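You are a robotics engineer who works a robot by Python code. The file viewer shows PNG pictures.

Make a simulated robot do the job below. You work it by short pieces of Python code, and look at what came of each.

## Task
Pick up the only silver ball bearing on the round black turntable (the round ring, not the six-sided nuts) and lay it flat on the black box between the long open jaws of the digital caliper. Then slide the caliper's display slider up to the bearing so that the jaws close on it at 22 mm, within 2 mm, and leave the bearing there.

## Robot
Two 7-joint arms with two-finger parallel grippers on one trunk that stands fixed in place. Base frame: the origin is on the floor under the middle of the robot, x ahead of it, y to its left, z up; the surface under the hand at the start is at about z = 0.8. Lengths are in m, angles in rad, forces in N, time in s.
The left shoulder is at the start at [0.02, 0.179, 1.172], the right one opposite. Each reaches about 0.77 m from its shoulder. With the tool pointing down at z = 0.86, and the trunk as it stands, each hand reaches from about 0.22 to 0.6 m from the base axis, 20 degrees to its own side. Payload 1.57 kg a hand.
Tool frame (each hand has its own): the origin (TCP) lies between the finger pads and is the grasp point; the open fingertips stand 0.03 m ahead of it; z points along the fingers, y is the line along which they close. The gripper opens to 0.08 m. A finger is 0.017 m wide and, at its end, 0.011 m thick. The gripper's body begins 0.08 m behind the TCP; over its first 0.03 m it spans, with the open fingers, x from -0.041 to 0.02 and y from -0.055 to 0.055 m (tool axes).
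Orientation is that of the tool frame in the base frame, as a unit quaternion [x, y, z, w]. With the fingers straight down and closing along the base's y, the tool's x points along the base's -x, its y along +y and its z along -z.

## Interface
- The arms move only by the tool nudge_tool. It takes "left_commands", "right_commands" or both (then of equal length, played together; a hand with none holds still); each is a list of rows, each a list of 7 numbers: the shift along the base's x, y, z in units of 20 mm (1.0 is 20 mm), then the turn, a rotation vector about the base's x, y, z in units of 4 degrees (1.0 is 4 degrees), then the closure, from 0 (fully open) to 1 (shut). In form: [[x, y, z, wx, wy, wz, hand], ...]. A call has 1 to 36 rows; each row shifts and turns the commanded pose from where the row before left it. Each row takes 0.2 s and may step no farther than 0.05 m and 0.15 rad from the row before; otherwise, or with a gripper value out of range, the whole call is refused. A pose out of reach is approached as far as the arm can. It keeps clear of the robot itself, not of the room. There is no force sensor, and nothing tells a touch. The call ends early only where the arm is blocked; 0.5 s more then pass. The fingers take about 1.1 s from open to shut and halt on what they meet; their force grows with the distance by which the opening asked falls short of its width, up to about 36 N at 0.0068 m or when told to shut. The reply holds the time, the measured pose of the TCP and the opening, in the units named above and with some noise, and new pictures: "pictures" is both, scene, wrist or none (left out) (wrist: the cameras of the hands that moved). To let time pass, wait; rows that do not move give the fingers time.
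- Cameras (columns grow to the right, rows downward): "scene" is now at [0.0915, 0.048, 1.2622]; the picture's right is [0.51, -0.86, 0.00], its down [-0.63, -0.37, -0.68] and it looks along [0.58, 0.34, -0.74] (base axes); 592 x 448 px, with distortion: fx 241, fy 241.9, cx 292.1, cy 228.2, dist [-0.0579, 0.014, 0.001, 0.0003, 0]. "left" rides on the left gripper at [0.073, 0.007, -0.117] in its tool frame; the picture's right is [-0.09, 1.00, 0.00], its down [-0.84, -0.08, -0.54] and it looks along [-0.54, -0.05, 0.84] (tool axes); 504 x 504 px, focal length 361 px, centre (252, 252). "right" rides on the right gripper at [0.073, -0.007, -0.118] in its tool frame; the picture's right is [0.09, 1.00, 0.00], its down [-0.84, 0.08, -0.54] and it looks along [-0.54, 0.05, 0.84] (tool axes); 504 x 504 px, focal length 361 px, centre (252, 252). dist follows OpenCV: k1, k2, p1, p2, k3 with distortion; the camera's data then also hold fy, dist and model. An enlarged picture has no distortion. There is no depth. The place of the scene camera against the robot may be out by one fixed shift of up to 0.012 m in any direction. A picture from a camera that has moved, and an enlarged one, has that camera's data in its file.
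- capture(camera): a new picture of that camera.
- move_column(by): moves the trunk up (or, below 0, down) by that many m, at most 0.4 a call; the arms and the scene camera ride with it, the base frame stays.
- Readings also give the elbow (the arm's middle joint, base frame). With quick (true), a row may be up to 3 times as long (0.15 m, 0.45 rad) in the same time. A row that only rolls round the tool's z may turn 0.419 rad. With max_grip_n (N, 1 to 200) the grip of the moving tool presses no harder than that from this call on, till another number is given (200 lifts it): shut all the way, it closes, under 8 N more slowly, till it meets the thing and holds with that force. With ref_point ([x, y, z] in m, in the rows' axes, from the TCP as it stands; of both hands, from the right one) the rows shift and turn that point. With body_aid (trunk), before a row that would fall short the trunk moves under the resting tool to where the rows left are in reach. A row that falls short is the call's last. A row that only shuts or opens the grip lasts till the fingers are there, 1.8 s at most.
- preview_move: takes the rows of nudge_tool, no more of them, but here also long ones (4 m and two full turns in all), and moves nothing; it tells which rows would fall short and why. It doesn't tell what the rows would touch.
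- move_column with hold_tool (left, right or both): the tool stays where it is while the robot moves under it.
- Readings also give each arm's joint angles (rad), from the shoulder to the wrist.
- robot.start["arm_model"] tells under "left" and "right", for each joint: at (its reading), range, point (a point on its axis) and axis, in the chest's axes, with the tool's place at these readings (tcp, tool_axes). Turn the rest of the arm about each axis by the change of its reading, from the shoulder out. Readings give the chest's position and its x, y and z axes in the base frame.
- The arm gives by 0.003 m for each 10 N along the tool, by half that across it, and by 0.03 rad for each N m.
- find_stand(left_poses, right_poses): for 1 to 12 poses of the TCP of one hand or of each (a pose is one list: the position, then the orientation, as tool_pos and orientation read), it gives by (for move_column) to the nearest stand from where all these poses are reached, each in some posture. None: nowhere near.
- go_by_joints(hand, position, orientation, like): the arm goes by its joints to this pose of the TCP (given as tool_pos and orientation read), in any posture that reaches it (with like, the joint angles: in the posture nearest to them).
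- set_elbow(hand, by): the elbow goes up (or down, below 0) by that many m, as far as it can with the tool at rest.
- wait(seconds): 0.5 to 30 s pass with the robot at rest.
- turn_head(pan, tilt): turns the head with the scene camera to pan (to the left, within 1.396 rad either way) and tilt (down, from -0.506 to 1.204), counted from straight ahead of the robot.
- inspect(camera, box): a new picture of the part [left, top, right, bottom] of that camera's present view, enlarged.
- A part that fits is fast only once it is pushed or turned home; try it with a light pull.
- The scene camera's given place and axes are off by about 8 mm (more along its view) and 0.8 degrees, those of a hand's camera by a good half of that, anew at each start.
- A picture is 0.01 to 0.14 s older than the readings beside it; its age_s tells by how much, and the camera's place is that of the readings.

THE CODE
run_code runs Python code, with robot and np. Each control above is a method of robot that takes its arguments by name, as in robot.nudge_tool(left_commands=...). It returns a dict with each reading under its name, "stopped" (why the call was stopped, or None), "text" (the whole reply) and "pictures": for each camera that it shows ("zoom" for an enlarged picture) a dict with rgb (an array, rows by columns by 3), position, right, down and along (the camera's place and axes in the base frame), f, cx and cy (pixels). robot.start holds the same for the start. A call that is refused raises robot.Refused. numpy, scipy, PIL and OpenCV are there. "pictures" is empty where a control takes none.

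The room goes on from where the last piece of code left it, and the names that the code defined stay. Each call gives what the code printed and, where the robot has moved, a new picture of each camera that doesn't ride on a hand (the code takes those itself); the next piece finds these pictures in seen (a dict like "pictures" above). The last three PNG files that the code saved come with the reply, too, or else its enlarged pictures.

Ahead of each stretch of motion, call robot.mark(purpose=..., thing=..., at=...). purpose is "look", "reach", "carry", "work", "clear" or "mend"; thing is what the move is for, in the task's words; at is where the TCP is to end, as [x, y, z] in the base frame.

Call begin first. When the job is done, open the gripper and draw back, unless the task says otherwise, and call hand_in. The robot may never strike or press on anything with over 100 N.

Request:
begin()

```text
The code runs in /workdir/runs/start0.
clock: 0.0
left_tool_pos: [0.3529, 0.4526, 1.067]
left_orientation: [-0.001, 1.0, 0.001, 0.0]
left_opening: 0.0799
left_joint angles: [1.272, 1.349, -0.836, 1.532, 1.48, -2.011, 0.14]
left_elbow: [0.1055, 0.456, 1.165]
right_tool_pos: [0.3976, 0.0478, 1.1555]
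right_orientation: [0.0, 1.0, 0.0, 0.0]
right_opening: 0.0798
right_joint angles: [1.799, 0.08, -1.192, 1.292, -1.445, 2.009, -1.859]
right_elbow: [0.3011, -0.1748, 1.2497]
trunk travel left (down, up): [-0.225, 0.345]
chest position: [-0.0006, 0.001, 1.1722]
chest axes: [[1.0, -0.0002, 0.0], [0.0002, 1.0, 0.0], [0.0, 0.0, 1.0]]
head pan, tilt: [0.532, 0.827]
at 0 s; pictures: scene
```

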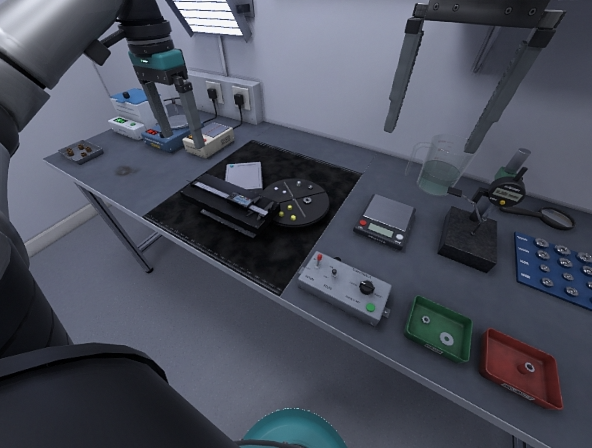

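```python
from PIL import Image
import cv2, json
print(robot.start.keys())
for k,v in robot.start.items():
    if k not in('pictures',): print(k, v)
s=robot.start['pictures']['scene']
print({k:v for k,v in s.items() if k!='rgb'})
z=robot.inspect(camera='scene',box=[170,150,340,260])
Z0=z['pictures']['zoom']
print({k:v for k,v in Z0.items() if k!='rgb'}, Z0['rgb'].shape)
Image.fromarray(Z0['rgb']).save('z0.png')
for c in ['left','right']:
    p=robot.capture(camera=c)['pictures'][c]
    Image.fromarray(p['rgb']).save(c+'0.png')
    print({k:v for k,v in p.items() if k!='rgb'})
    globals()[c+'0']=p
```

```text
dict_keys(['stopped', 'text', 'clock', 'left_tool_pos', 'left_orientation', 'left_opening', 'left_joint angles', 'left_elbow', 'right_tool_pos', 'right_orientation', 'right_opening', 'right_joint angles', 'right_elbow', 'trunk travel left (down, up)', 'chest position', 'chest axes', 'head pan, tilt', 'pictures', 'arm_model'])
stopped None
text clock: 0.0
left_tool_pos: [0.3529, 0.4526, 1.067]
left_orientation: [-0.001, 1.0, 0.001, 0.0]
left_opening: 0.0799
left_joint angles: [1.272, 1.349, -0.836, 1.532, 1.48, -2.011, 0.14]
left_elbow: [0.1055, 0.456, 1.165]
right_tool_pos: [0.3976, 0.0478, 1.1555]
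right_orientation: [0.0, 1.0, 0.0, 0.0]
right_opening: 0.0798
right_joint angles: [1.799, 0.08, -1.192, 1.292, -1.445, 2.009, -1.859]
right_elbow: [0.3011, -0.1748, 1.2497]
trunk travel left (down, up): [-0.225, 0.345]
chest position: [-0.0006, 0.001, 1.1722]
chest axes: [[1.0, -0.0002, 0.0], [0.0002, 1.0, 0.0], [0.0, 0.0, 1.0]]
head pan, tilt: [0.532, 0.827]
clock 0.0
left_tool_pos [0.3529, 0.4526, 1.067]
left_orientation [-0.001, 1.0, 0.001, 0.0]
left_opening 0.0799
left_joint angles [1.272, 1.349, -0.836, 1.532, 1.48, -2.011, 0.14]
left_elbow [0.1055, 0.456, 1.165]
right_tool_pos [0.3976, 0.0478, 1.1555]
right_orientation [0.0, 1.0, 0.0, 0.0]
right_opening 0.0798
right_joint angles [1.799, 0.08, -1.192, 1.292, -1.445, 2.009, -1.859]
right_elbow [0.3011, -0.1748, 1.2497]
trunk travel left (down, up) [-0.225, 0.345]
chest position [-0.0006, 0.001, 1.1722]
chest axes [[1.0, -0.0002, 0.0], [0.0002, 1.0, 0.0], [0.0, 0.0, 1.0]]
head pan, tilt [0.532, 0.827]
arm_model {'left': {'at': [1.27217, 1.34844, -0.83566, 1.53153, 1.47934, -2.0101, 0.13928], 'range': [[-1.15192, 2.96706], [-0.40143, 2.56563], [-2.56563, 2.56563], [0.03491, 2.51327], [-2.86234, 2.86234], [-2.00713, 2.00713], [-3.00197, 3.00197]], 'point': [[0.02, 0.1132, 0.0], [0.02, 0.1792, 0.0], [0.0384, 0.2644, -0.0057], [0.1065, 0.4586, -0.0068], [0.1886, 0.4756, 0.0275], [0.3525, 0.4527, 0.1052], [0.3525, 0.4528, 0.0502]], 'axis': [[0.0, -1.0, 0.0], [0.2942, 0.0, 0.9557], [-0.2108, -0.9754, 0.0649], [0.407, -0.1479, -0.9014], [-0.8964, 0.1252, -0.4253], [-0.1379, -0.9905, -0.0009], [-0.0002, -0.0009, 1.0]], 'slides': [False, False, False, False, False, False, False], 'tcp': [0.3525, 0.4529, -0.1048], 'tool_axes': [[-1.0, -0.0009, -0.0002], [-0.0009, 1.0, 0.0009], [0.0002, 0.0009, -1.0]]}, 'right': {'at': [1.79978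, 0.08081, -1.19276, 1.29137, -1.44513, 2.00887, -1.85895], 'range': [[-1.15192, 2.96706], [-0.40143, 2.56563], [-2.56563, 2.56563], [0.03491, 2.51327], [-2.86234, 2.86234], [-2.00713, 2.00713], [-3.00197, 3.00197]], 'point': [[0.02, -0.1132, 0.0], [0.02, -0.1792, 0.0], [0.1048, -0.1863, 0.0198], [0.3024, -0.1765, 0.0765], [0.351, -0.1113, 0.1162], [0.3981, 0.0474, 0.1938], [0.3981, 0.0474, 0.1388]], 'axis': [[0.0, -1.0, 0.0], [0.227, 0.0, -0.9739], [0.9707, -0.0807, 0.2262], [-0.24, -0.3679, 0.8984], [0.2575, 0.8682, 0.4243], [-0.9587, 0.2844, -0.0001], [0.0001, 0.0, -1.0]], 'slides': [False, False, False, False, False, False, False], 'tcp': [0.3981, 0.0474, -0.0162], 'tool_axes': [[-1.0, 0.0002, -0.0001], [0.0002, 1.0, 0.0], [0.0001, 0.0, -1.0]]}}
{'position': array([0.0915, 0.048 , 1.2622]), 'right': array([ 0.5075, -0.8617,  0.    ]), 'down': array([-0.634 , -0.3734, -0.6772]), 'along': array([ 0.5835,  0.3437, -0.7358]), 'f': 241.0, 'cx': 292.1, 'cy': 228.2, 'fy': 241.9, 'dist': array([-0.0579,  0.014 ,  0.001 ,  0.0003,  0.    ]), 'model': 'radial', 'age_s': 0.034}
{'position': array([0.0915, 0.048 , 1.2622]), 'right': array([ 0.5075, -0.8617,  0.    ]), 'down': array([-0.634 , -0.3734, -0.6772]), 'along': array([ 0.5835,  0.3437, -0.7358]), 'f': 824.5, 'cx': 426.6, 'cy': 306.4, 'age_s': 0.034} (450, 592, 3)
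{'position': array([0.2793, 0.4583, 1.1849]), 'right': array([0.0912, 0.9958, 0.0012]), 'down': array([ 0.8363, -0.0772,  0.5429]), 'along': array([ 0.5408, -0.0484, -0.8398]), 'f': 361.1, 'cx': 252.0, 'cy': 252.0, 'age_s': 0.019}
{'position': array([0.3253, 0.0413, 1.272 ]), 'right': array([-9.360e-02,  9.956e-01,  3.000e-04]), 'down': array([0.8361, 0.0785, 0.5431]), 'along': array([ 0.5406,  0.051 , -0.8397]), 'f': 361.1, 'cx': 252.0, 'cy': 252.0, 'age_s': 0.029}
at 0 s; pictures: z0.png, left0.png, right0.png
```

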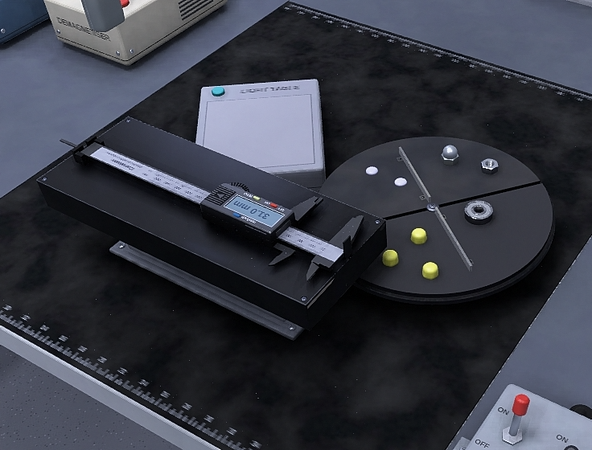

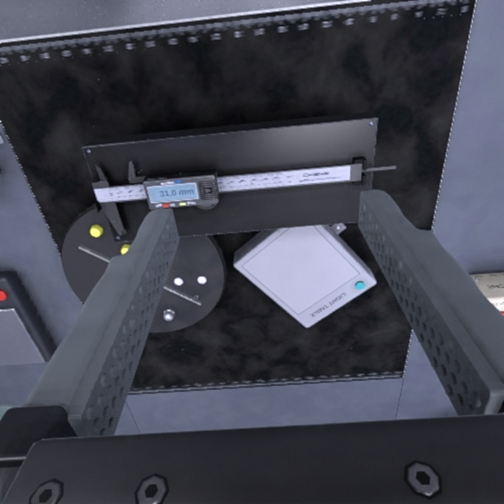

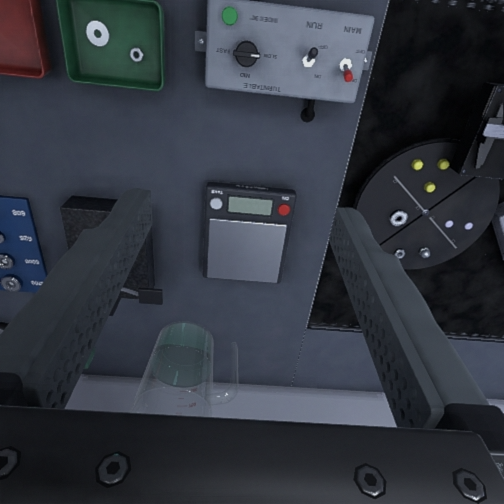

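```python
def zoom(cam,box,name):
    r=robot.inspect(camera=cam,box=box)
    p=r['pictures']['zoom']
    Image.fromarray(p['rgb']).save(name)
    print(name, r.get('clock'), {k:v for k,v in p.items() if k!='rgb'}, p['rgb'].shape)
    return p
Zs=zoom('scene',[220,170,335,240],'zs.png')
Zl=zoom('left',[70,130,240,300],'zl.png')
Zr=zoom('right',[340,110,504,274],'zr.png')
```

```text
zs.png None {'position': array([0.0915, 0.048 , 1.2622]), 'right': array([ 0.5075, -0.8617,  0.    ]), 'down': array([-0.634 , -0.3734, -0.6772]), 'along': array([ 0.5835,  0.3437, -0.7358]), 'f': 1231.8, 'cx': 371.7, 'cy': 344.6, 'age_s': 0.034} (450, 592, 3)
zl.png None {'position': array([0.2793, 0.4583, 1.1849]), 'right': array([0.0912, 0.9958, 0.0012]), 'down': array([ 0.8363, -0.0772,  0.5429]), 'along': array([ 0.5408, -0.0484, -0.8398]), 'f': 1070.7, 'cx': 539.6, 'cy': 361.7, 'age_s': 0.019} (504, 504, 3)
zr.png None {'position': array([0.3253, 0.0413, 1.272 ]), 'right': array([-9.360e-02,  9.956e-01,  3.000e-04]), 'down': array([0.8361, 0.0785, 0.5431]), 'along': array([ 0.5406,  0.051 , -0.8397]), 'f': 1109.8, 'cx': -270.4, 'cy': 436.4, 'age_s': 0.029} (504, 504, 3)
at 0 s; pictures: zs.png, zl.png, zr.png
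```

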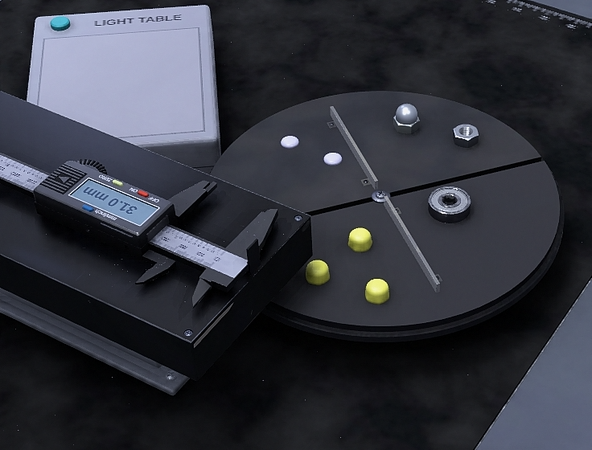

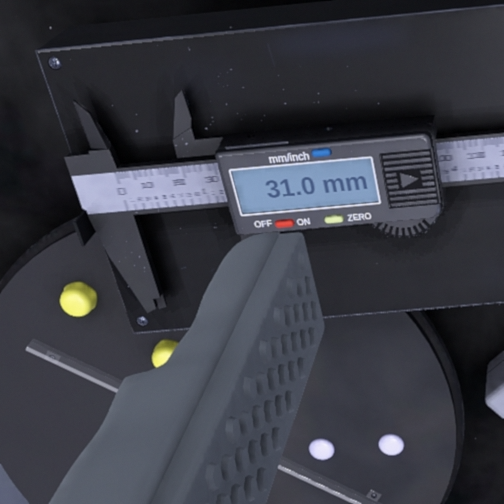

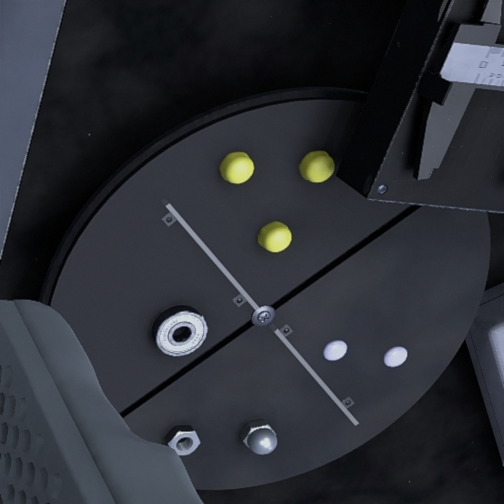

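```python
def ray(p,u,v):
    if 'dist' in p and p.get('dist') is not None:
        K=np.array([[p['f'],0,p['cx']],[0,p['fy'],p['cy']],[0,0,1]])
        x,y=cv2.undistortPoints(np.array([[[u,v]]],float),K,np.array(p['dist']))[0,0]
    else:
        x=(u-p['cx'])/p['f']; y=(v-p['cy'])/p['f']
    d=np.array(p['right'])*x+np.array(p['down'])*y+np.array(p['along'])
    return np.array(p['position'],float), d/np.linalg.norm(d)
def tri(obs):
    A=np.zeros((3,3));b=np.zeros(3);rs=[]
    for p,u,v in obs:
        o,d=ray(p,u,v);M=np.eye(3)-np.outer(d,d);A+=M;b+=M@o;rs.append((o,M))
    X=np.linalg.solve(A,b)
    return X,[round(float(np.linalg.norm(M@(X-o))*1000),1) for o,M in rs]
def onz(p,u,v,z):
    o,d=ray(p,u,v);return o+d*(z-o[2])/d[2]
def proj(p,X):
    d=np.array(X)-np.array(p['position']);zz=d@p['along']
    return np.array([p['cx']+p['f']*(d@p['right'])/zz,p['cy']+p['f']*(d@p['down'])/zz])
np.set_printoptions(precision=4,suppress=True)
F={'bearing':[(Zs,449.5,199.5),(Zr,181.5,333)],
'center':[(Zs,379,196),(Zr,263,316)],
'screw far':[(Zs,298,218),(Zr,382,189),(Zl,142,321)],
'screw far LR':[(Zr,382,189),(Zl,142,321)],
'screw near':[(Zs,188,333),(Zl,55,63)],
'w1':[(Zs,332.5,158),(Zr,335.5,350),(Zl,321.5,449)],
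'w1LR':[(Zr,335.5,350),(Zl,321.5,449)],
'w2':[(Zs,289.5,142),(Zr,396,356),(Zl,391,444)],
'w2LR':[(Zr,396,356),(Zl,391,444)],
'y1':[(Zs,377,289),(Zr,237,167),(Zl,78,299)],
'y1LR':[(Zr,237,167),(Zl,78,299)],
'red':[(Zs,143,193.5),(Zl,284.5,224)],
'blue':[(Zs,89,210),(Zl,321.5,153)],
}
for k,v in F.items(): print(k,*tri(v))
a=zoom('scene',[245,190,285,222],'a.png')
b=zoom('left',[85,150,165,250],'b.png')
c=zoom('right',[450,110,504,190],'c.png')
```

```text
bearing [0.5288 0.2579 0.8459] [1.4, 1.4]
center [0.5217 0.2955 0.8369] [1.7, 1.7]
screw far [0.4542 0.3039 0.8675] [2.7, 3.0, 1.3]
screw far LR [0.4538 0.3041 0.8652] [1.7, 1.7]
screw near [0.3663 0.3049 0.8686] [2.2, 2.2]
w1 [0.5437 0.3411 0.8267] [2.8, 4.0, 1.8]
w1LR [0.5436 0.3415 0.8244] [2.6, 2.6]
w2 [0.5445 0.3704 0.8259] [2.8, 3.8, 1.8]
w2LR [0.5443 0.371  0.8237] [2.6, 2.6]
y1 [0.4625 0.2647 0.8313] [3.3, 3.7, 1.6]
y1LR [0.4622 0.2647 0.828 ] [2.1, 2.1]
red [0.4175 0.3662 0.884 ] [2.1, 2.1]
blue [0.3964 0.3819 0.8827] [2.3, 2.3]
a.png None {'position': array([0.0915, 0.048 , 1.2622]), 'right': array([ 0.5075, -0.8617,  0.    ]), 'down': array([-0.634 , -0.3734, -0.6772]), 'along': array([ 0.5835,  0.3437, -0.7358]), 'f': 3391.5, 'cx': 678.2, 'cy': 537.4, 'age_s': 0.034} (450, 592, 3)
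b.png None {'position': array([0.2793, 0.4583, 1.1849]), 'right': array([0.0912, 0.9958, 0.0012]), 'down': array([ 0.8363, -0.0772,  0.5429]), 'along': array([ 0.5408, -0.0484, -0.8398]), 'f': 1820.1, 'cx': 892.1, 'cy': 514.1, 'age_s': 0.019} (504, 504, 3)
c.png None {'position': array([0.3253, 0.0413, 1.272 ]), 'right': array([-0.0936,  0.9956,  0.0003]), 'down': array([0.8361, 0.0785, 0.5431]), 'along': array([ 0.5406,  0.051 , -0.8397]), 'f': 2275.2, 'cx': -1083.6, 'cy': 894.6, 'age_s': 0.029} (504, 504, 3)
at 0 s; pictures: a.png, b.png, c.png
```

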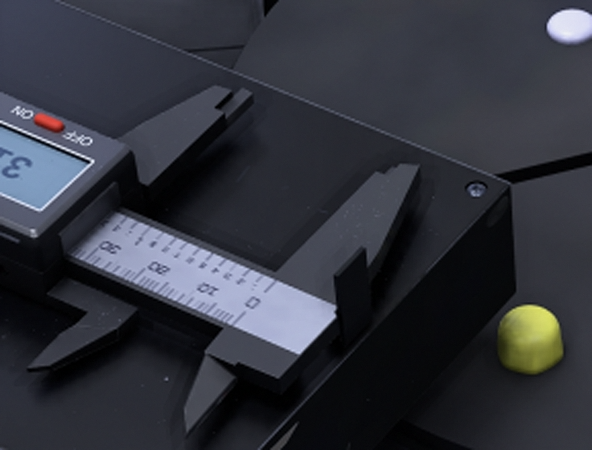

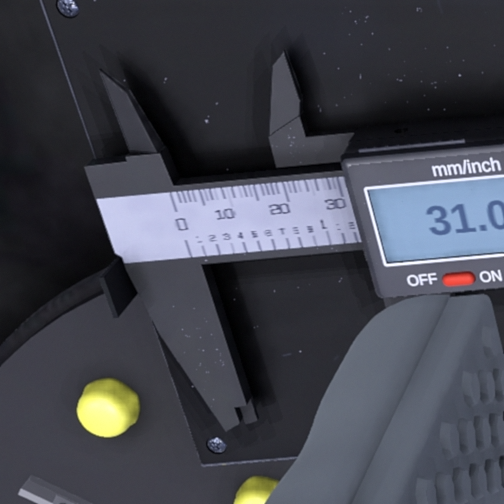

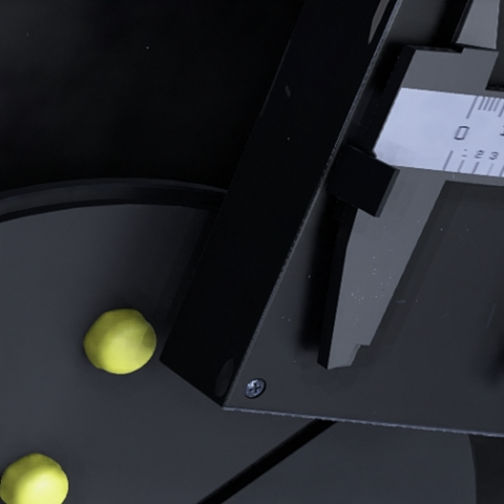

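```python
d=zoom('scene',[370,0,580,160],'d.png')
e=zoom('scene',[110,30,260,160],'e.png')
f=zoom('left',[135,155,235,235],'f.png')
from scipy.spatial.transform import Rotation as Rot
R0=Rot.from_quat([0,1,0,0])
def qyaw(deg): return (Rot.from_euler('z',deg,degrees=True)*R0).as_quat()
for yaw in (90,110,-45,-90):
    r=robot.preview_move(left_commands=[[(0.529-0.3529)/0.02,(0.258-0.4526)/0.02,(0.93-1.067)/0.02,0,0,yaw/4,0.5],[0,0,(0.855-0.93)/0.02,0,0,0,0.5]])
    print(yaw,r['text'])
for z in (0.82,0.825,0.83):
  print(z,[onz(Zr,u,v,z+0.006) for u,v in [(167,205),(357,423),(181.5,333),(184,440),(263,316)]])
```

```text
d.png None {'position': array([0.0915, 0.048 , 1.2622]), 'right': array([ 0.5075, -0.8617,  0.    ]), 'down': array([-0.634 , -0.3734, -0.6772]), 'along': array([ 0.5835,  0.3437, -0.7358]), 'f': 626.4, 'cx': -204.4, 'cy': 629.0, 'age_s': 0.034} (450, 592, 3)
e.png None {'position': array([0.0915, 0.048 , 1.2622]), 'right': array([ 0.5075, -0.8617,  0.    ]), 'down': array([-0.634 , -0.3734, -0.6772]), 'along': array([ 0.5835,  0.3437, -0.7358]), 'f': 769.3, 'cx': 655.3, 'cy': 668.6, 'age_s': 0.034} (450, 592, 3)
f.png None {'position': array([0.2793, 0.4583, 1.1849]), 'right': array([0.0912, 0.9958, 0.0012]), 'down': array([ 0.8363, -0.0772,  0.5429]), 'along': array([ 0.5408, -0.0484, -0.8398]), 'f': 1820.1, 'cx': 589.7, 'cy': 539.3, 'age_s': 0.019} (504, 504, 3)
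90 every row is in reach
110 every row is in reach
-45 every row is in reach
-90 every row is in reach
0.82 [array([0.4795, 0.2412, 0.826 ]), array([0.5771, 0.3644, 0.826 ]), array([0.538 , 0.2663, 0.826 ]), array([0.5941, 0.2856, 0.826 ]), array([0.5263, 0.2999, 0.826 ])]
0.825 [array([0.4777, 0.2389, 0.831 ]), array([0.5742, 0.3608, 0.831 ]), array([0.5356, 0.2638, 0.831 ]), array([0.5911, 0.2828, 0.831 ]), array([0.524, 0.297, 0.831])]
0.83 [array([0.476 , 0.2367, 0.836 ]), array([0.5714, 0.3571, 0.836 ]), array([0.5333, 0.2613, 0.836 ]), array([0.5881, 0.2801, 0.836 ]), array([0.5218, 0.2941, 0.836 ])]
at 0 s; pictures: scene, d.png, e.png, f.png
```

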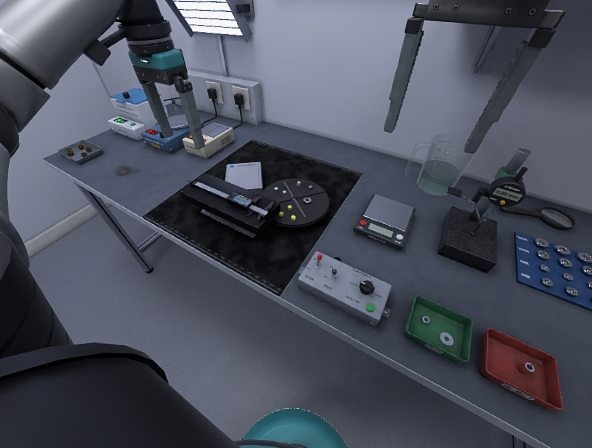

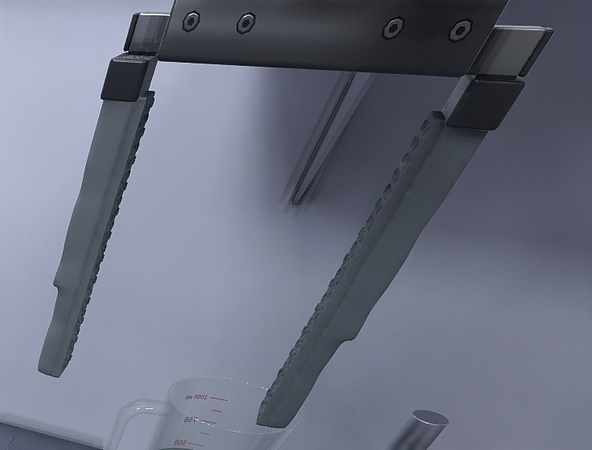

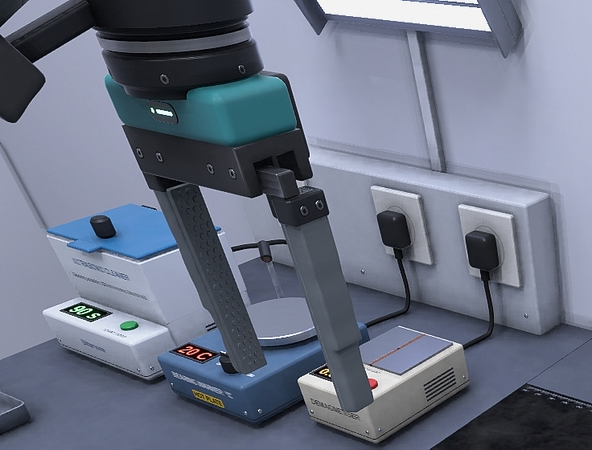

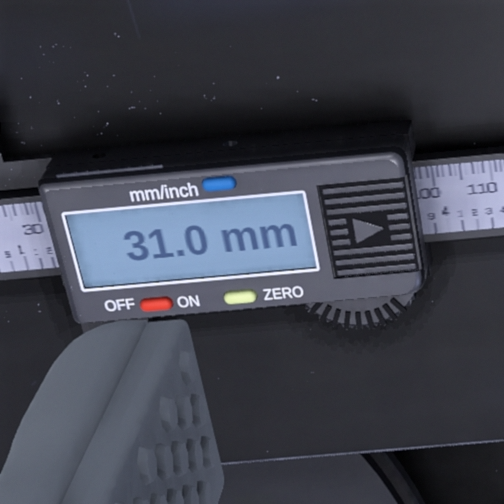

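```python
state={'p':np.array(robot.start['left_tool_pos'],float),'R':Rot.from_quat(robot.start['left_orientation']),'g':0.0}
def rows_to(way,n=None,ease=True):
    # way: list of (pos,yaw_deg,closure,nrows); from the commanded state
    rows=[];p=state['p'].copy();R=state['R'];g=state['g']
    for (P,yaw,G,n) in way:
        P=np.array(P,float);RT=Rot.from_quat(qyaw(yaw)) if np.isscalar(yaw) else yaw
        rv=(RT*R.inv()).as_rotvec()
        t=np.linspace(0,1,n+1)
        s=(0.5*t+0.5*(3*t**2-2*t**3)) if ease else t
        for i in range(n):
            ds=s[i+1]-s[i]
            rows.append([*((P-p)*ds/0.02),*(np.degrees(rv)*ds/4),g+(G-g)*s[i+1]])
        p,R,g=P,RT,G
    return [[float(x) for x in r] for r in rows],(p,R,g)
def show(r):
    print('stopped',r['stopped'],'t',r['clock'],'pos',r['left_tool_pos'],'q',r['left_orientation'],'open',r['left_opening'],'joints',r['left_joint angles'],'elbow',r['left_elbow'])
def go(way,pictures='none',ease=True,**kw):
    rows,(p,R,g)=rows_to(way,ease=ease)
    r=robot.nudge_tool(left_commands=rows,pictures=pictures,**kw)
    state.update(p=p,R=R,g=g);show(r)
    return r
views={}
def snap(name,cam='left'):
    r=robot.capture(camera=cam);p=r['pictures'][cam];views[name]=p
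    Image.fromarray(p['rgb']).save(name+'.png');print(name,{k:v for k,v in p.items() if k!='rgb'})
    return p
views['L0']=left0
# enlarged tiles of the first left view, for later measuring
L0a=zoom('left',[60,110,228,278],'t.png');L0b=zoom('left',[230,100,398,268],'t.png');L0c=zoom('left',[110,220,278,388],'t.png')
robot.mark(purpose='reach',thing='silver ball bearing',at=[0.533,0.262,0.858])
r1=go([([0.443,0.352,0.975],68,0.25,11)])
L1=snap('L1')
```

```text
t.png None {'position': array([0.2793, 0.4583, 1.1849]), 'right': array([0.0912, 0.9958, 0.0012]), 'down': array([ 0.8363, -0.0772,  0.5429]), 'along': array([ 0.5408, -0.0484, -0.8398]), 'f': 1083.4, 'cx': 576.0, 'cy': 426.0, 'age_s': 0.019} (504, 504, 3)
t.png None {'position': array([0.2793, 0.4583, 1.1849]), 'right': array([0.0912, 0.9958, 0.0012]), 'down': array([ 0.8363, -0.0772,  0.5429]), 'along': array([ 0.5408, -0.0484, -0.8398]), 'f': 1083.4, 'cx': 66.0, 'cy': 456.0, 'age_s': 0.019} (504, 504, 3)
t.png None {'position': array([0.2793, 0.4583, 1.1849]), 'right': array([0.0912, 0.9958, 0.0012]), 'down': array([ 0.8363, -0.0772,  0.5429]), 'along': array([ 0.5408, -0.0484, -0.8398]), 'f': 1083.4, 'cx': 426.0, 'cy': 96.0, 'age_s': 0.019} (504, 504, 3)
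stopped None t 2.9 pos [0.4432, 0.3509, 0.974] q [-0.561, 0.828, 0.001, -0.001] open 0.0601 joints [1.147, 0.991, -0.88, 1.445, 1.293, -1.864, 1.524] elbow [0.1883, 0.4115, 1.1162]
L1 {'position': array([0.4105, 0.2842, 1.0925]), 'right': array([-0.8893,  0.4574,  0.0028]), 'down': array([0.386 , 0.7473, 0.5409]), 'along': array([ 0.2453,  0.482 , -0.8411]), 'f': 361.1, 'cx': 252.0, 'cy': 252.0, 'age_s': 0.047}
at 3 s; pictures: scene, t.png, L1.png
```

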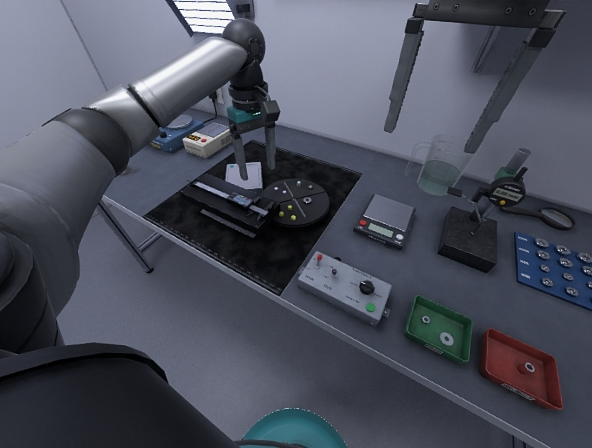

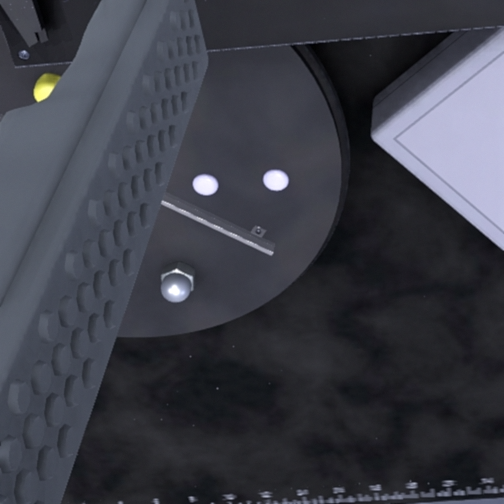

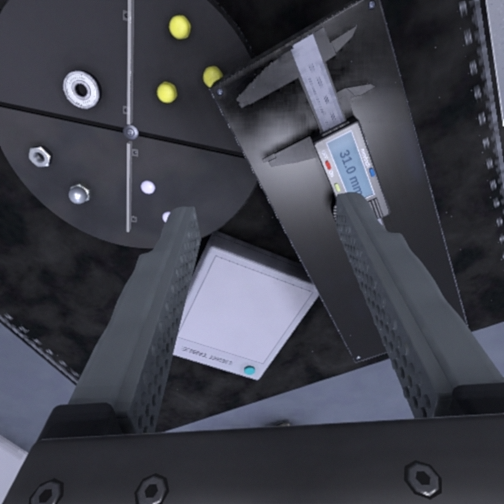

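```python
L1a=zoom('left',[20,20,188,188],'L1a.png');L1b=zoom('left',[205,15,373,183],'L1b.png');L1c=zoom('left',[285,95,411,221],'L1c.png')
```

```text
L1a.png None {'position': array([0.4105, 0.2842, 1.0925]), 'right': array([-0.8893,  0.4574,  0.0028]), 'down': array([0.386 , 0.7473, 0.5409]), 'along': array([ 0.2453,  0.482 , -0.8411]), 'f': 1083.4, 'cx': 696.0, 'cy': 696.0, 'age_s': 0.047} (504, 504, 3)
L1b.png None {'position': array([0.4105, 0.2842, 1.0925]), 'right': array([-0.8893,  0.4574,  0.0028]), 'down': array([0.386 , 0.7473, 0.5409]), 'along': array([ 0.2453,  0.482 , -0.8411]), 'f': 1083.4, 'cx': 141.0, 'cy': 711.0, 'age_s': 0.047} (504, 504, 3)
L1c.png None {'position': array([0.4105, 0.2842, 1.0925]), 'right': array([-0.8893,  0.4574,  0.0028]), 'down': array([0.386 , 0.7473, 0.5409]), 'along': array([ 0.2453,  0.482 , -0.8411]), 'f': 1444.5, 'cx': -132.0, 'cy': 628.0, 'age_s': 0.047} (504, 504, 3)
at 3 s; pictures: L1a.png, L1b.png, L1c.png
```

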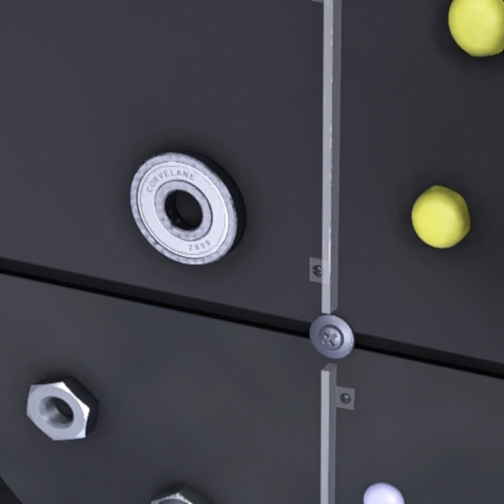

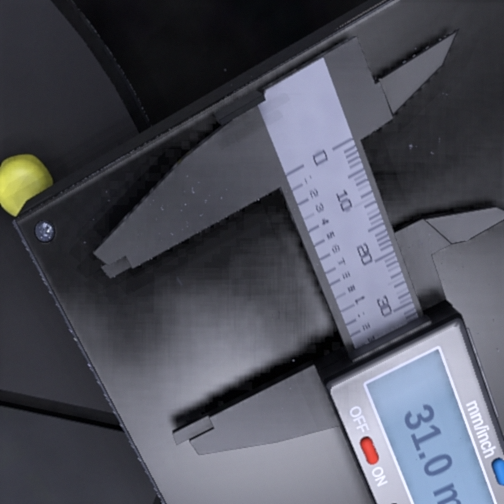

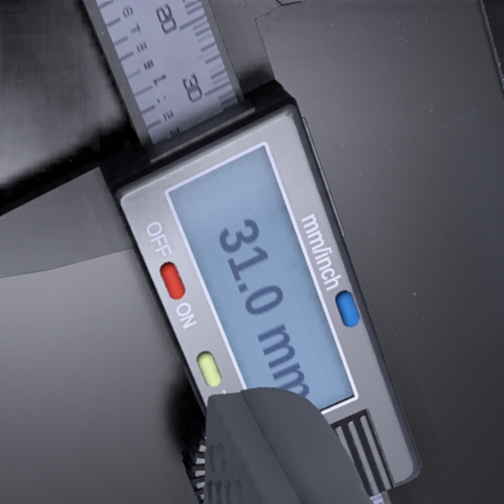

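```python
from scipy.optimize import least_squares
L1d=zoom('left',[140,185,224,269],'L1d.png');L1e=zoom('left',[315,175,399,259],'L1e.png')
# obs: name -> list of (cam, viewid, pic, u, v)
OBS={}
def add(name,*os):
    OBS.setdefault(name,[]).extend(os)
S=lambda p,u,v:('scene','S0',p,u,v); Rr=lambda p,u,v:('right','R0',p,u,v)
def LL(vid): return lambda p,u,v:('left',vid,p,u,v)
l0,l1=LL('L0'),LL('L1')
add('screwFar',S(a,476,189),l0(b,216,444),Rr(c,255,387),l1(L1b,45,231))
add('screwNear',S(Zs,188,333),l0(b,67,6),l1(L1,372.5,6))
add('center',S(Zs,379,195.5),Rr(Zr,263,316.5),l1(L1a,330,337))
add('bearing',S(Zs,449.5,199),Rr(Zr,181.5,333.5),l1(L1a,183.5,209))
add('nut',S(Zs,465.5,130.5),Rr(Zr,184,442),l1(L1a,56,409))
add('red',S(a,48,122),l0(f,157,304),l1(L1c,172.5,281))
add('blue',S(Zs,89,210),l0(f,219,184),l1(L1c,347,309))
add('zero',S(Zs,117,183.5),l0(f,240,297),l1(L1c,208.5,369))
add('d1',l0(f,63,213),l1(L1c,266,143))
add('d2',l0(f,304,192),l1(L1c,357,398))
add('d4',l0(f,81,290),l1(L1c,166,190),S(a,94,160))
add('w1',S(Zs,332.5,158.5),Rr(Zr,335.5,350),l0(L0c,205,184),l1(L1,148,187.3))
add('teal',S(Zs,60,21),l0(left0,359.3,285.5),l1(L1,249.5,370))
add('zero0',S(a,254,302),l0(b,181.5,224),Rr(c,461,133),l1(L1b,320,158.5))
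add('jawroot',S(a,275,272),l0(b,202,264),Rr(c,446,181),l1(L1b,282,188))
add('divend',S(Zs,332,107),Rr(Zr,357,423.5),l0(L0c,273,253),l1(L1,128.5,231.5))
def corr(p,cam,dx):
    # dx: shift (3, camera axes) + rotvec(3, camera axes)
    M=np.array([p['right'],p['down'],p['along']]).T
    U,_,Vt=np.linalg.svd(M);M=U@Vt
    q=dict(p);q['position']=np.array(p['position'])+M@dx[:3]
    M2=M@Rot.from_rotvec(dx[3:]).as_matrix()
    q['right'],q['down'],q['along']=M2.T
    return q
PRI={'scene':[.006,.006,.009]+[.011]*3,'left':[.003,.003,.005]+[.006]*3,'right':[.003,.003,.005]+[.006]*3}
EXTRA=[]
def BA(verbose=True):
    global CAL,PTS,VOFF
    names=list(OBS);vids=sorted({o[1] for v in OBS.values() for o in v if o[0]=='left'})
    X0=[tri([(o[2],o[3],o[4]) for o in OBS[n]])[0] for n in names]
    x0=np.concatenate([np.zeros(18+6*len(vids)),np.ravel(X0)])
    cams=['scene','left','right']
    def unpack(x):
        cal={c:x[6*i:6*i+6] for i,c in enumerate(cams)}
        vo={v:x[18+6*i:24+6*i] for i,v in enumerate(vids)}
        P=dict(zip(names,x[18+6*len(vids):].reshape(-1,3)))
        return cal,vo,P
    def res(x,pr=False):
        cal,vo,P=unpack(x);r=[]
        for c in cams: r+=list(cal[c]/PRI[c])
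        for v in vids: r+=list(vo[v]/np.array([.0003]*3+[.0012]*3))
        for n in names:
            es=[]
            for cam,vid,p,u,v in OBS[n]:
                q=corr(p,cam,cal[cam]+vo.get(vid,0))
                f0=241 if cam=='scene' else 361.1
                sig=max(0.3*p['f']/f0,0.7)
                e=(proj(q,P[n])-[u,v])/sig;r+=list(e);es.append(np.round(e,1).tolist())
            if pr: print(n,P[n],es)
        for fn in EXTRA: r+=list(fn(cal,vo,P))
        return np.array(r)
    s=least_squares(res,x0,x_scale=0.001,loss='soft_l1',f_scale=2)
    CAL,VOFF,PTS=unpack(s.x)
    C=np.linalg.inv(s.jac.T@s.jac);sd=np.sqrt(np.diag(C))
    if verbose:
        res(s.x,True);print(CAL,VOFF);print('sd left',sd[6:12],'sd pts',unpack(sd)[2]['bearing'],unpack(sd)[2]['screwFar'])
BA()
```

```text
L1d.png None {'position': array([0.4105, 0.2842, 1.0925]), 'right': array([-0.8893,  0.4574,  0.0028]), 'down': array([0.386 , 0.7473, 0.5409]), 'along': array([ 0.2453,  0.482 , -0.8411]), 'f': 2166.8, 'cx': 672.0, 'cy': 402.0, 'age_s': 0.047} (504, 504, 3)
L1e.png None {'position': array([0.4105, 0.2842, 1.0925]), 'right': array([-0.8893,  0.4574,  0.0028]), 'down': array([0.386 , 0.7473, 0.5409]), 'along': array([ 0.2453,  0.482 , -0.8411]), 'f': 2166.8, 'cx': -378.0, 'cy': 462.0, 'age_s': 0.047} (504, 504, 3)
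screwFar [0.4465 0.3027 0.8735] [[-0.2, 0.0], [-0.2, 0.1], [-0.4, 0.2], [0.2, 0.2]]
screwNear [0.3593 0.3032 0.8739] [[-0.1, -0.3], [0.5, 0.1], [0.1, -0.7]]
center [0.5203 0.3    0.8344] [[1.3, -0.4], [-0.0, -0.0], [0.3, 0.1]]
bearing [0.5291 0.2638 0.8404] [[-0.2, 0.5], [0.2, -0.3], [-0.3, 0.1]]
nut [0.5849 0.2833 0.8404] [[0.3, 0.3], [0.2, 0.4], [0.1, -0.1]]
red [0.4089 0.3632 0.8897] [[0.2, 0.4], [-0.2, -0.1], [-0.0, 0.3]]
blue [0.388  0.3787 0.8896] [[-0.5, -0.6], [0.1, -0.1], [-0.1, -0.2]]
zero [0.4089 0.3782 0.8898] [[0.6, 0.0], [0.1, 0.0], [0.1, 0.0]]
d1 [0.3906 0.351  0.8895] [[-0.0, -0.0], [-0.0, 0.0]]
d2 [0.3908 0.3928 0.8896] [[0.1, 0.1], [0.0, -0.1]]
d4 [0.405  0.3506 0.8898] [[-0.0, 0.2], [0.1, 0.1], [0.2, 0.4]]
w1 [0.5335 0.3388 0.8342] [[-0.1, -0.2], [-0.0, -0.0], [0.1, 0.0], [-0.0, -0.2]]
teal [0.5612 0.5565 0.8341] [[-0.2, 0.3], [-0.1, 0.3], [-0.0, 0.0]]
zero0 [0.3974 0.3138 0.8814] [[-0.3, 0.2], [0.1, 0.2], [-0.1, 0.2], [0.1, -0.1]]
jawroot [0.4052 0.3151 0.8814] [[-0.2, -0.0], [-0.4, -0.3], [0.3, -0.5], [-0.5, 0.3]]
divend [0.5679 0.361  0.8387] [[-0.7, -0.5], [-0.0, 0.0], [0.0, -0.4], [-0.7, -0.1]]
{'scene': array([-0.0022,  0.0011, -0.0054, -0.0036, -0.0035, -0.0004]), 'left': array([-0.006 , -0.0004,  0.002 ,  0.0073, -0.0031,  0.0028]), 'right': array([ 0.001 , -0.001 , -0.0038, -0.0007,  0.0049, -0.0026])} {'L0': array([-0.    , -0.    ,  0.    ,  0.0003, -0.    ,  0.0002]), 'L1': array([-0.    ,  0.    , -0.    , -0.    , -0.0001, -0.0001])}
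sd left [0.0011 0.0019 0.0029 0.0033 0.0034 0.0039] sd pts [0.0012 0.0013 0.0039] [0.0009 0.0011 0.0036]
at 3 s; pictures: L1d.png, L1e.png
```

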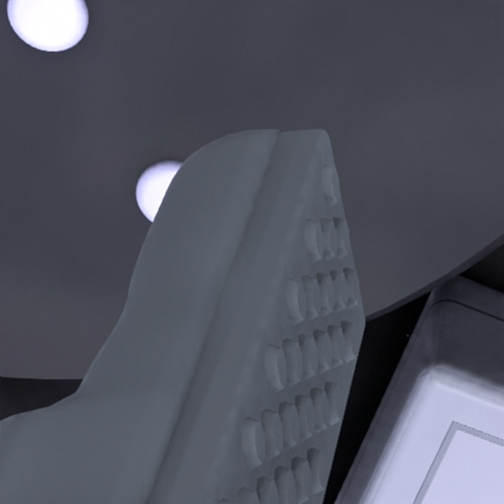

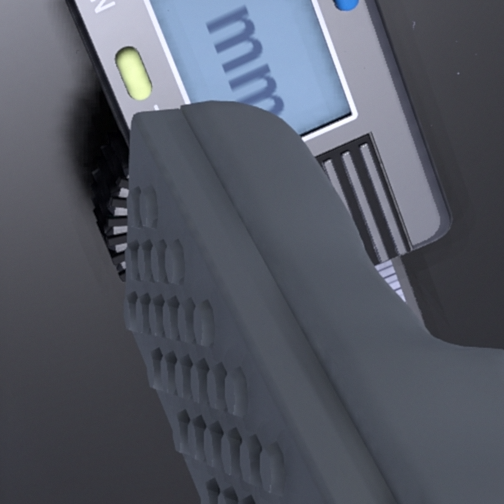

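```python
Image.fromarray(L0b['rgb']).crop((330,220,504,394)).resize((696,696),Image.BICUBIC).save('t.png')
Rt=Rot.from_quat(r1['left_orientation']).as_matrix();pt=np.array(r1['left_tool_pos'])
print('cam in tool',Rt.T@(L1['position']-pt),[Rt.T@L1[k] for k in('right','down','along')])
for cal in (np.zeros(6),CAL['left']):
  for p,u,v in[(L1d,326,130),(L1e,135,113)]:
    X=onz(corr(p,'left',cal),u,v,pt[2]-0.03);print(Rt.T@(X-pt))
  R00=Rot.from_quat(robot.start['left_orientation']).as_matrix();p00=np.array(robot.start['left_tool_pos'])
  X=onz(corr(f,'left',cal),186,321,p00[2]-0.03);print(R00.T@(X-p00))
```

```text
cam in tool [ 0.0741  0.006  -0.1184] [array([-0.0951,  0.9955, -0.0001]), array([-0.8369, -0.0799, -0.5416]), array([-0.539 , -0.0515,  0.8407])]
[ 0.0057 -0.0267  0.0299]
[0.0058 0.0375 0.0301]
[ 0.005  -0.0368  0.0299]
[ 0.0078 -0.0325  0.0299]
[0.0076 0.0307 0.0301]
[ 0.0071 -0.0425  0.0299]
at 3 s; pictures: t.png
```

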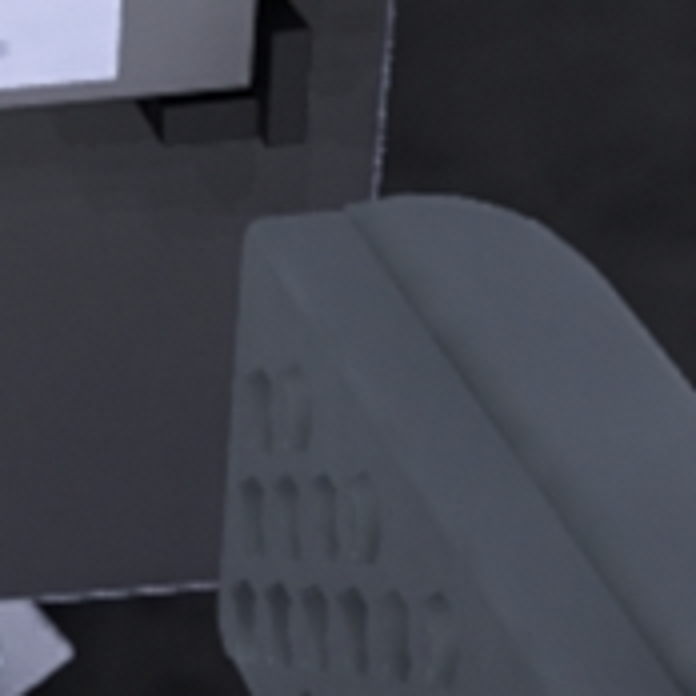

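```python
r2=go([([0.529,0.264,0.897],114,0.52,8)])
L2=snap('L2')
print(proj(corr(L2,'left',CAL['left']),PTS['bearing']))
L2a=zoom('left',[186,110,354,278],'L2a.png')
```

```text
stopped None t 5.3 pos [0.5276, 0.2667, 0.8989] q [0.838, -0.545, 0.001, 0.002] open 0.0384 joints [1.169, 0.571, -0.949, 0.997, 1.075, -1.698, 2.274] elbow [0.2653, 0.3166, 1.0871]
L2 {'position': array([0.5517, 0.1951, 1.0137]), 'right': array([-0.9478, -0.319 ,  0.0003]), 'down': array([-0.2682,  0.7976,  0.5404]), 'along': array([-0.1726,  0.5121, -0.8414]), 'f': 361.1, 'cx': 252.0, 'cy': 252.0, 'age_s': 0.019}
[263.7026 190.6477]
L2a.png None {'position': array([0.5517, 0.1951, 1.0137]), 'right': array([-0.9478, -0.319 ,  0.0003]), 'down': array([-0.2682,  0.7976,  0.5404]), 'along': array([-0.1726,  0.5121, -0.8414]), 'f': 1083.4, 'cx': 198.0, 'cy': 426.0, 'age_s': 0.019} (504, 504, 3)
at 5 s; pictures: scene, L2.png, L2a.png
```

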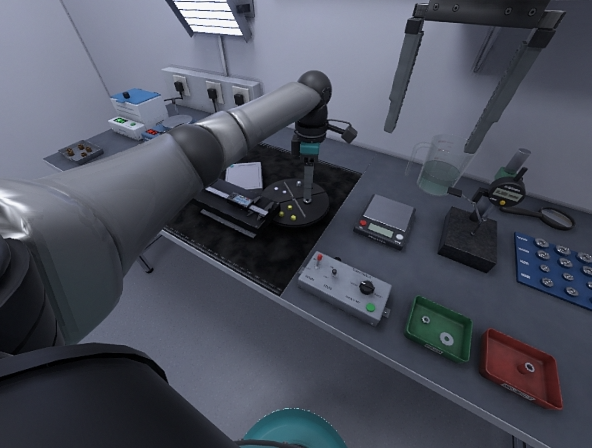

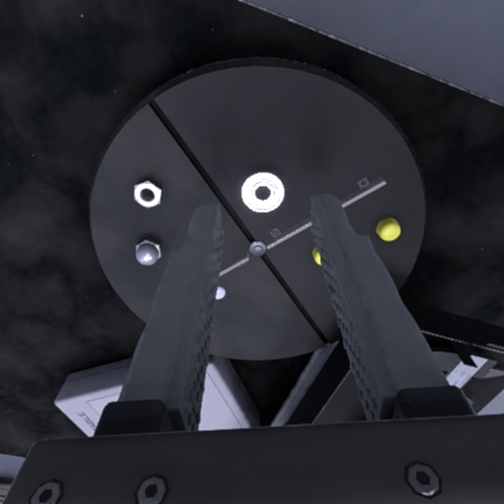

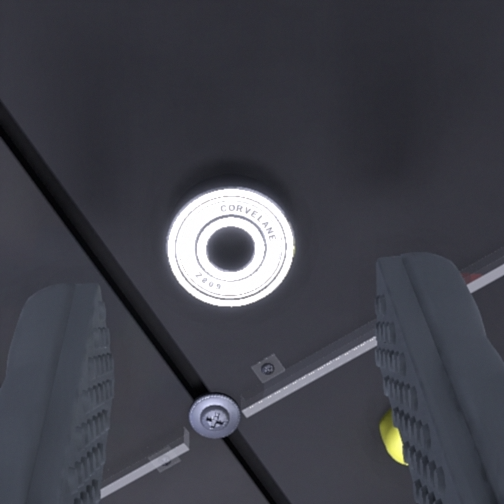

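```python
L2b=zoom('left',[110,80,236,206],'L2b.png')
L2c=zoom('left',[300,150,426,276],'L2c.png')
S2=zoom('scene',[280,175,336,217],'S2.png')
print(robot.capture(camera='left')['text'])
```

```text
L2b.png None {'position': array([0.5517, 0.1951, 1.0137]), 'right': array([-0.9478, -0.319 ,  0.0003]), 'down': array([-0.2682,  0.7976,  0.5404]), 'along': array([-0.1726,  0.5121, -0.8414]), 'f': 1444.5, 'cx': 568.0, 'cy': 688.0, 'age_s': 0.019} (504, 504, 3)
L2c.png None {'position': array([0.5517, 0.1951, 1.0137]), 'right': array([-0.9478, -0.319 ,  0.0003]), 'down': array([-0.2682,  0.7976,  0.5404]), 'along': array([-0.1726,  0.5121, -0.8414]), 'f': 1444.5, 'cx': -192.0, 'cy': 408.0, 'age_s': 0.019} (504, 504, 3)
S2.png None {'position': array([0.0914, 0.0482, 1.2624]), 'right': array([ 0.5076, -0.8616,  0.0002]), 'down': array([-0.6339, -0.3736, -0.6772]), 'along': array([ 0.5835,  0.3437, -0.7358]), 'f': 2536.2, 'cx': 127.5, 'cy': 564.2, 'age_s': 0.034} (450, 592, 3)
taken
at 5 s; pictures: L2b.png, L2c.png, S2.png
```

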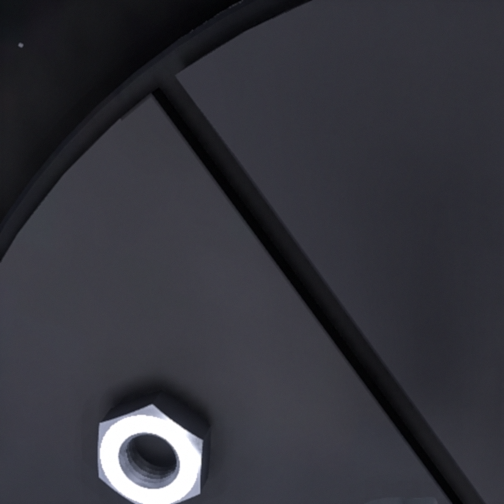

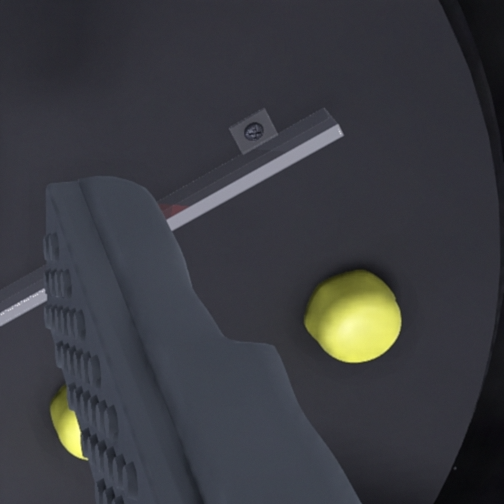

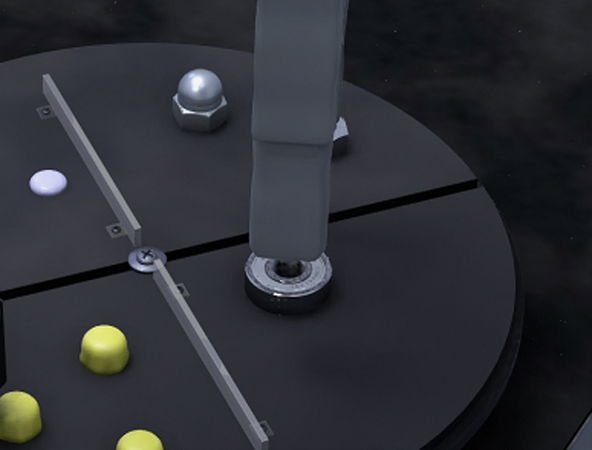

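```python
l2=LL('L2')
add('bearing',l2(L2a,231,247));add('center',l2(L2a,215,418));add('nut',l2(L2b,149,460));add('w1',l2(L2,219.3,293))
add('tab1',l2(L2a,268,368.5),l1(L1a,318,270.5),Rr(Zr,239.5,300.5))
add('tab2',l2(L2c,254,131),Rr(Zr,168.5,218.5),l1(L1,125.5,15.5))
add('divend2',l2(L2c,341,131),Rr(Zr,167.5,206),S(S2,265,447))
def toolpose(r): return np.array(r['left_tool_pos']),Rot.from_quat(r['left_orientation']).as_matrix(),r['left_opening']
# camera pose in the tool frame (mean over the readings)
cp=[];cm=[]
for r,p in[(robot.start,left0),(r1,L1),(r2,L2)]:
    P,R,o=toolpose(r);cp.append(R.T@(p['position']-P));cm.append(R.T@np.array([p['right'],p['down'],p['along']]).T)
print(np.array(cp));print(np.array(cm))
```

```text
[[ 0.0736  0.0061 -0.1179]
 [ 0.0741  0.006  -0.1184]
 [ 0.0757  0.0073 -0.1145]]
[[[-0.0932 -0.8361 -0.5407]
  [ 0.9956 -0.0778 -0.0512]
  [ 0.0008 -0.5431  0.8397]]

 [[-0.0951 -0.8369 -0.539 ]
  [ 0.9955 -0.0799 -0.0515]
  [-0.0001 -0.5416  0.8407]]

 [[-0.0928 -0.8357 -0.5413]
  [ 0.9957 -0.0771 -0.0518]
  [ 0.0016 -0.5438  0.8392]]]
at 5 s; pictures: none, as the robot has not moved
```

```python
for i in range(4):
    r=robot.capture(camera='left');p=r['pictures']['left']
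    g=cv2.cvtColor(p['rgb'],cv2.COLOR_RGB2GRAY)[160:222,235:290];ys,xs=np.nonzero(g>200)
    print(r.keys(),p['position'],p['along'],p['right'],xs.mean()+235,ys.mean()+160)
g=cv2.cvtColor(L2['rgb'],cv2.COLOR_RGB2GRAY)[160:222,235:290];ys,xs=np.nonzero(g>200);print(xs.mean()+235,ys.mean()+160)
print(r2['text']);print(r1['text'])
```

```text
dict_keys(['stopped', 'text', 'taken', 'pictures']) [0.5517 0.1951 1.0137] [-0.1726  0.5121 -0.8414] [-0.9478 -0.319   0.0003] 262.4520426287744 192.0
dict_keys(['stopped', 'text', 'taken', 'pictures']) [0.5517 0.1951 1.0137] [-0.1726  0.5121 -0.8414] [-0.9478 -0.319   0.0003] 262.4470899470899 191.90564373897706
dict_keys(['stopped', 'text', 'taken', 'pictures']) [0.5517 0.1951 1.0137] [-0.1726  0.5121 -0.8414] [-0.9478 -0.319   0.0003] 262.4520426287744 192.0
dict_keys(['stopped', 'text', 'taken', 'pictures']) [0.5517 0.1951 1.0137] [-0.1726  0.5121 -0.8414] [-0.9478 -0.319   0.0003] 262.4520426287744 192.0
262.4520426287744 192.0
clock: 5.3
left_tool_pos: [0.5276, 0.2667, 0.8989]
left_orientation: [0.838, -0.545, 0.001, 0.002]
left_opening: 0.0384
left_joint angles: [1.169, 0.571, -0.949, 0.997, 1.075, -1.698, 2.274]
left_elbow: [0.2653, 0.3166, 1.0871]
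right_tool_pos: [0.3975, 0.048, 1.1556]
right_orientation: [0.0, 1.0, 0.0, 0.0]
right_opening: 0.0798
right_joint angles: [1.799, 0.082, -1.192, 1.292, -1.445, 2.009, -1.859]
right_elbow: [0.3011, -0.1748, 1.2497]
left joints allow a turn about the tool's z of: [5.236, -0.698]
trunk travel left (down, up): [-0.225, 0.345]
chest position: [-0.0007, 0.0011, 1.1724]
chest axes: [[1.0, 0.0, 0.0001], [0.0, 1.0, -0.0001], [-0.0001, 0.0001, 1.0]]
head pan, tilt: [0.532, 0.827]
clock: 2.9
left_tool_pos: [0.4432, 0.3509, 0.974]
left_orientation: [-0.561, 0.828, 0.001, -0.001]
left_opening: 0.0601
left_joint angles: [1.147, 0.991, -0.88, 1.445, 1.293, -1.864, 1.524]
left_elbow: [0.1883, 0.4115, 1.1162]
right_tool_pos: [0.3976, 0.0478, 1.1555]
right_orientation: [0.0, 1.0, 0.0, 0.0]
right_opening: 0.0798
right_joint angles: [1.799, 0.08, -1.192, 1.292, -1.445, 2.009, -1.859]
right_elbow: [0.3011, -0.1748, 1.2497]
left joints allow a turn about the tool's z of: [4.538, -1.396]
trunk travel left (down, up): [-0.225, 0.345]
chest position: [-0.0006, 0.001, 1.1722]
chest axes: [[1.0, 0.0, 0.0], [0.0, 1.0, 0.0], [0.0, 0.0, 1.0]]
head pan, tilt: [0.532, 0.827]
at 5 s; pictures: none, as the robot has not moved
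```

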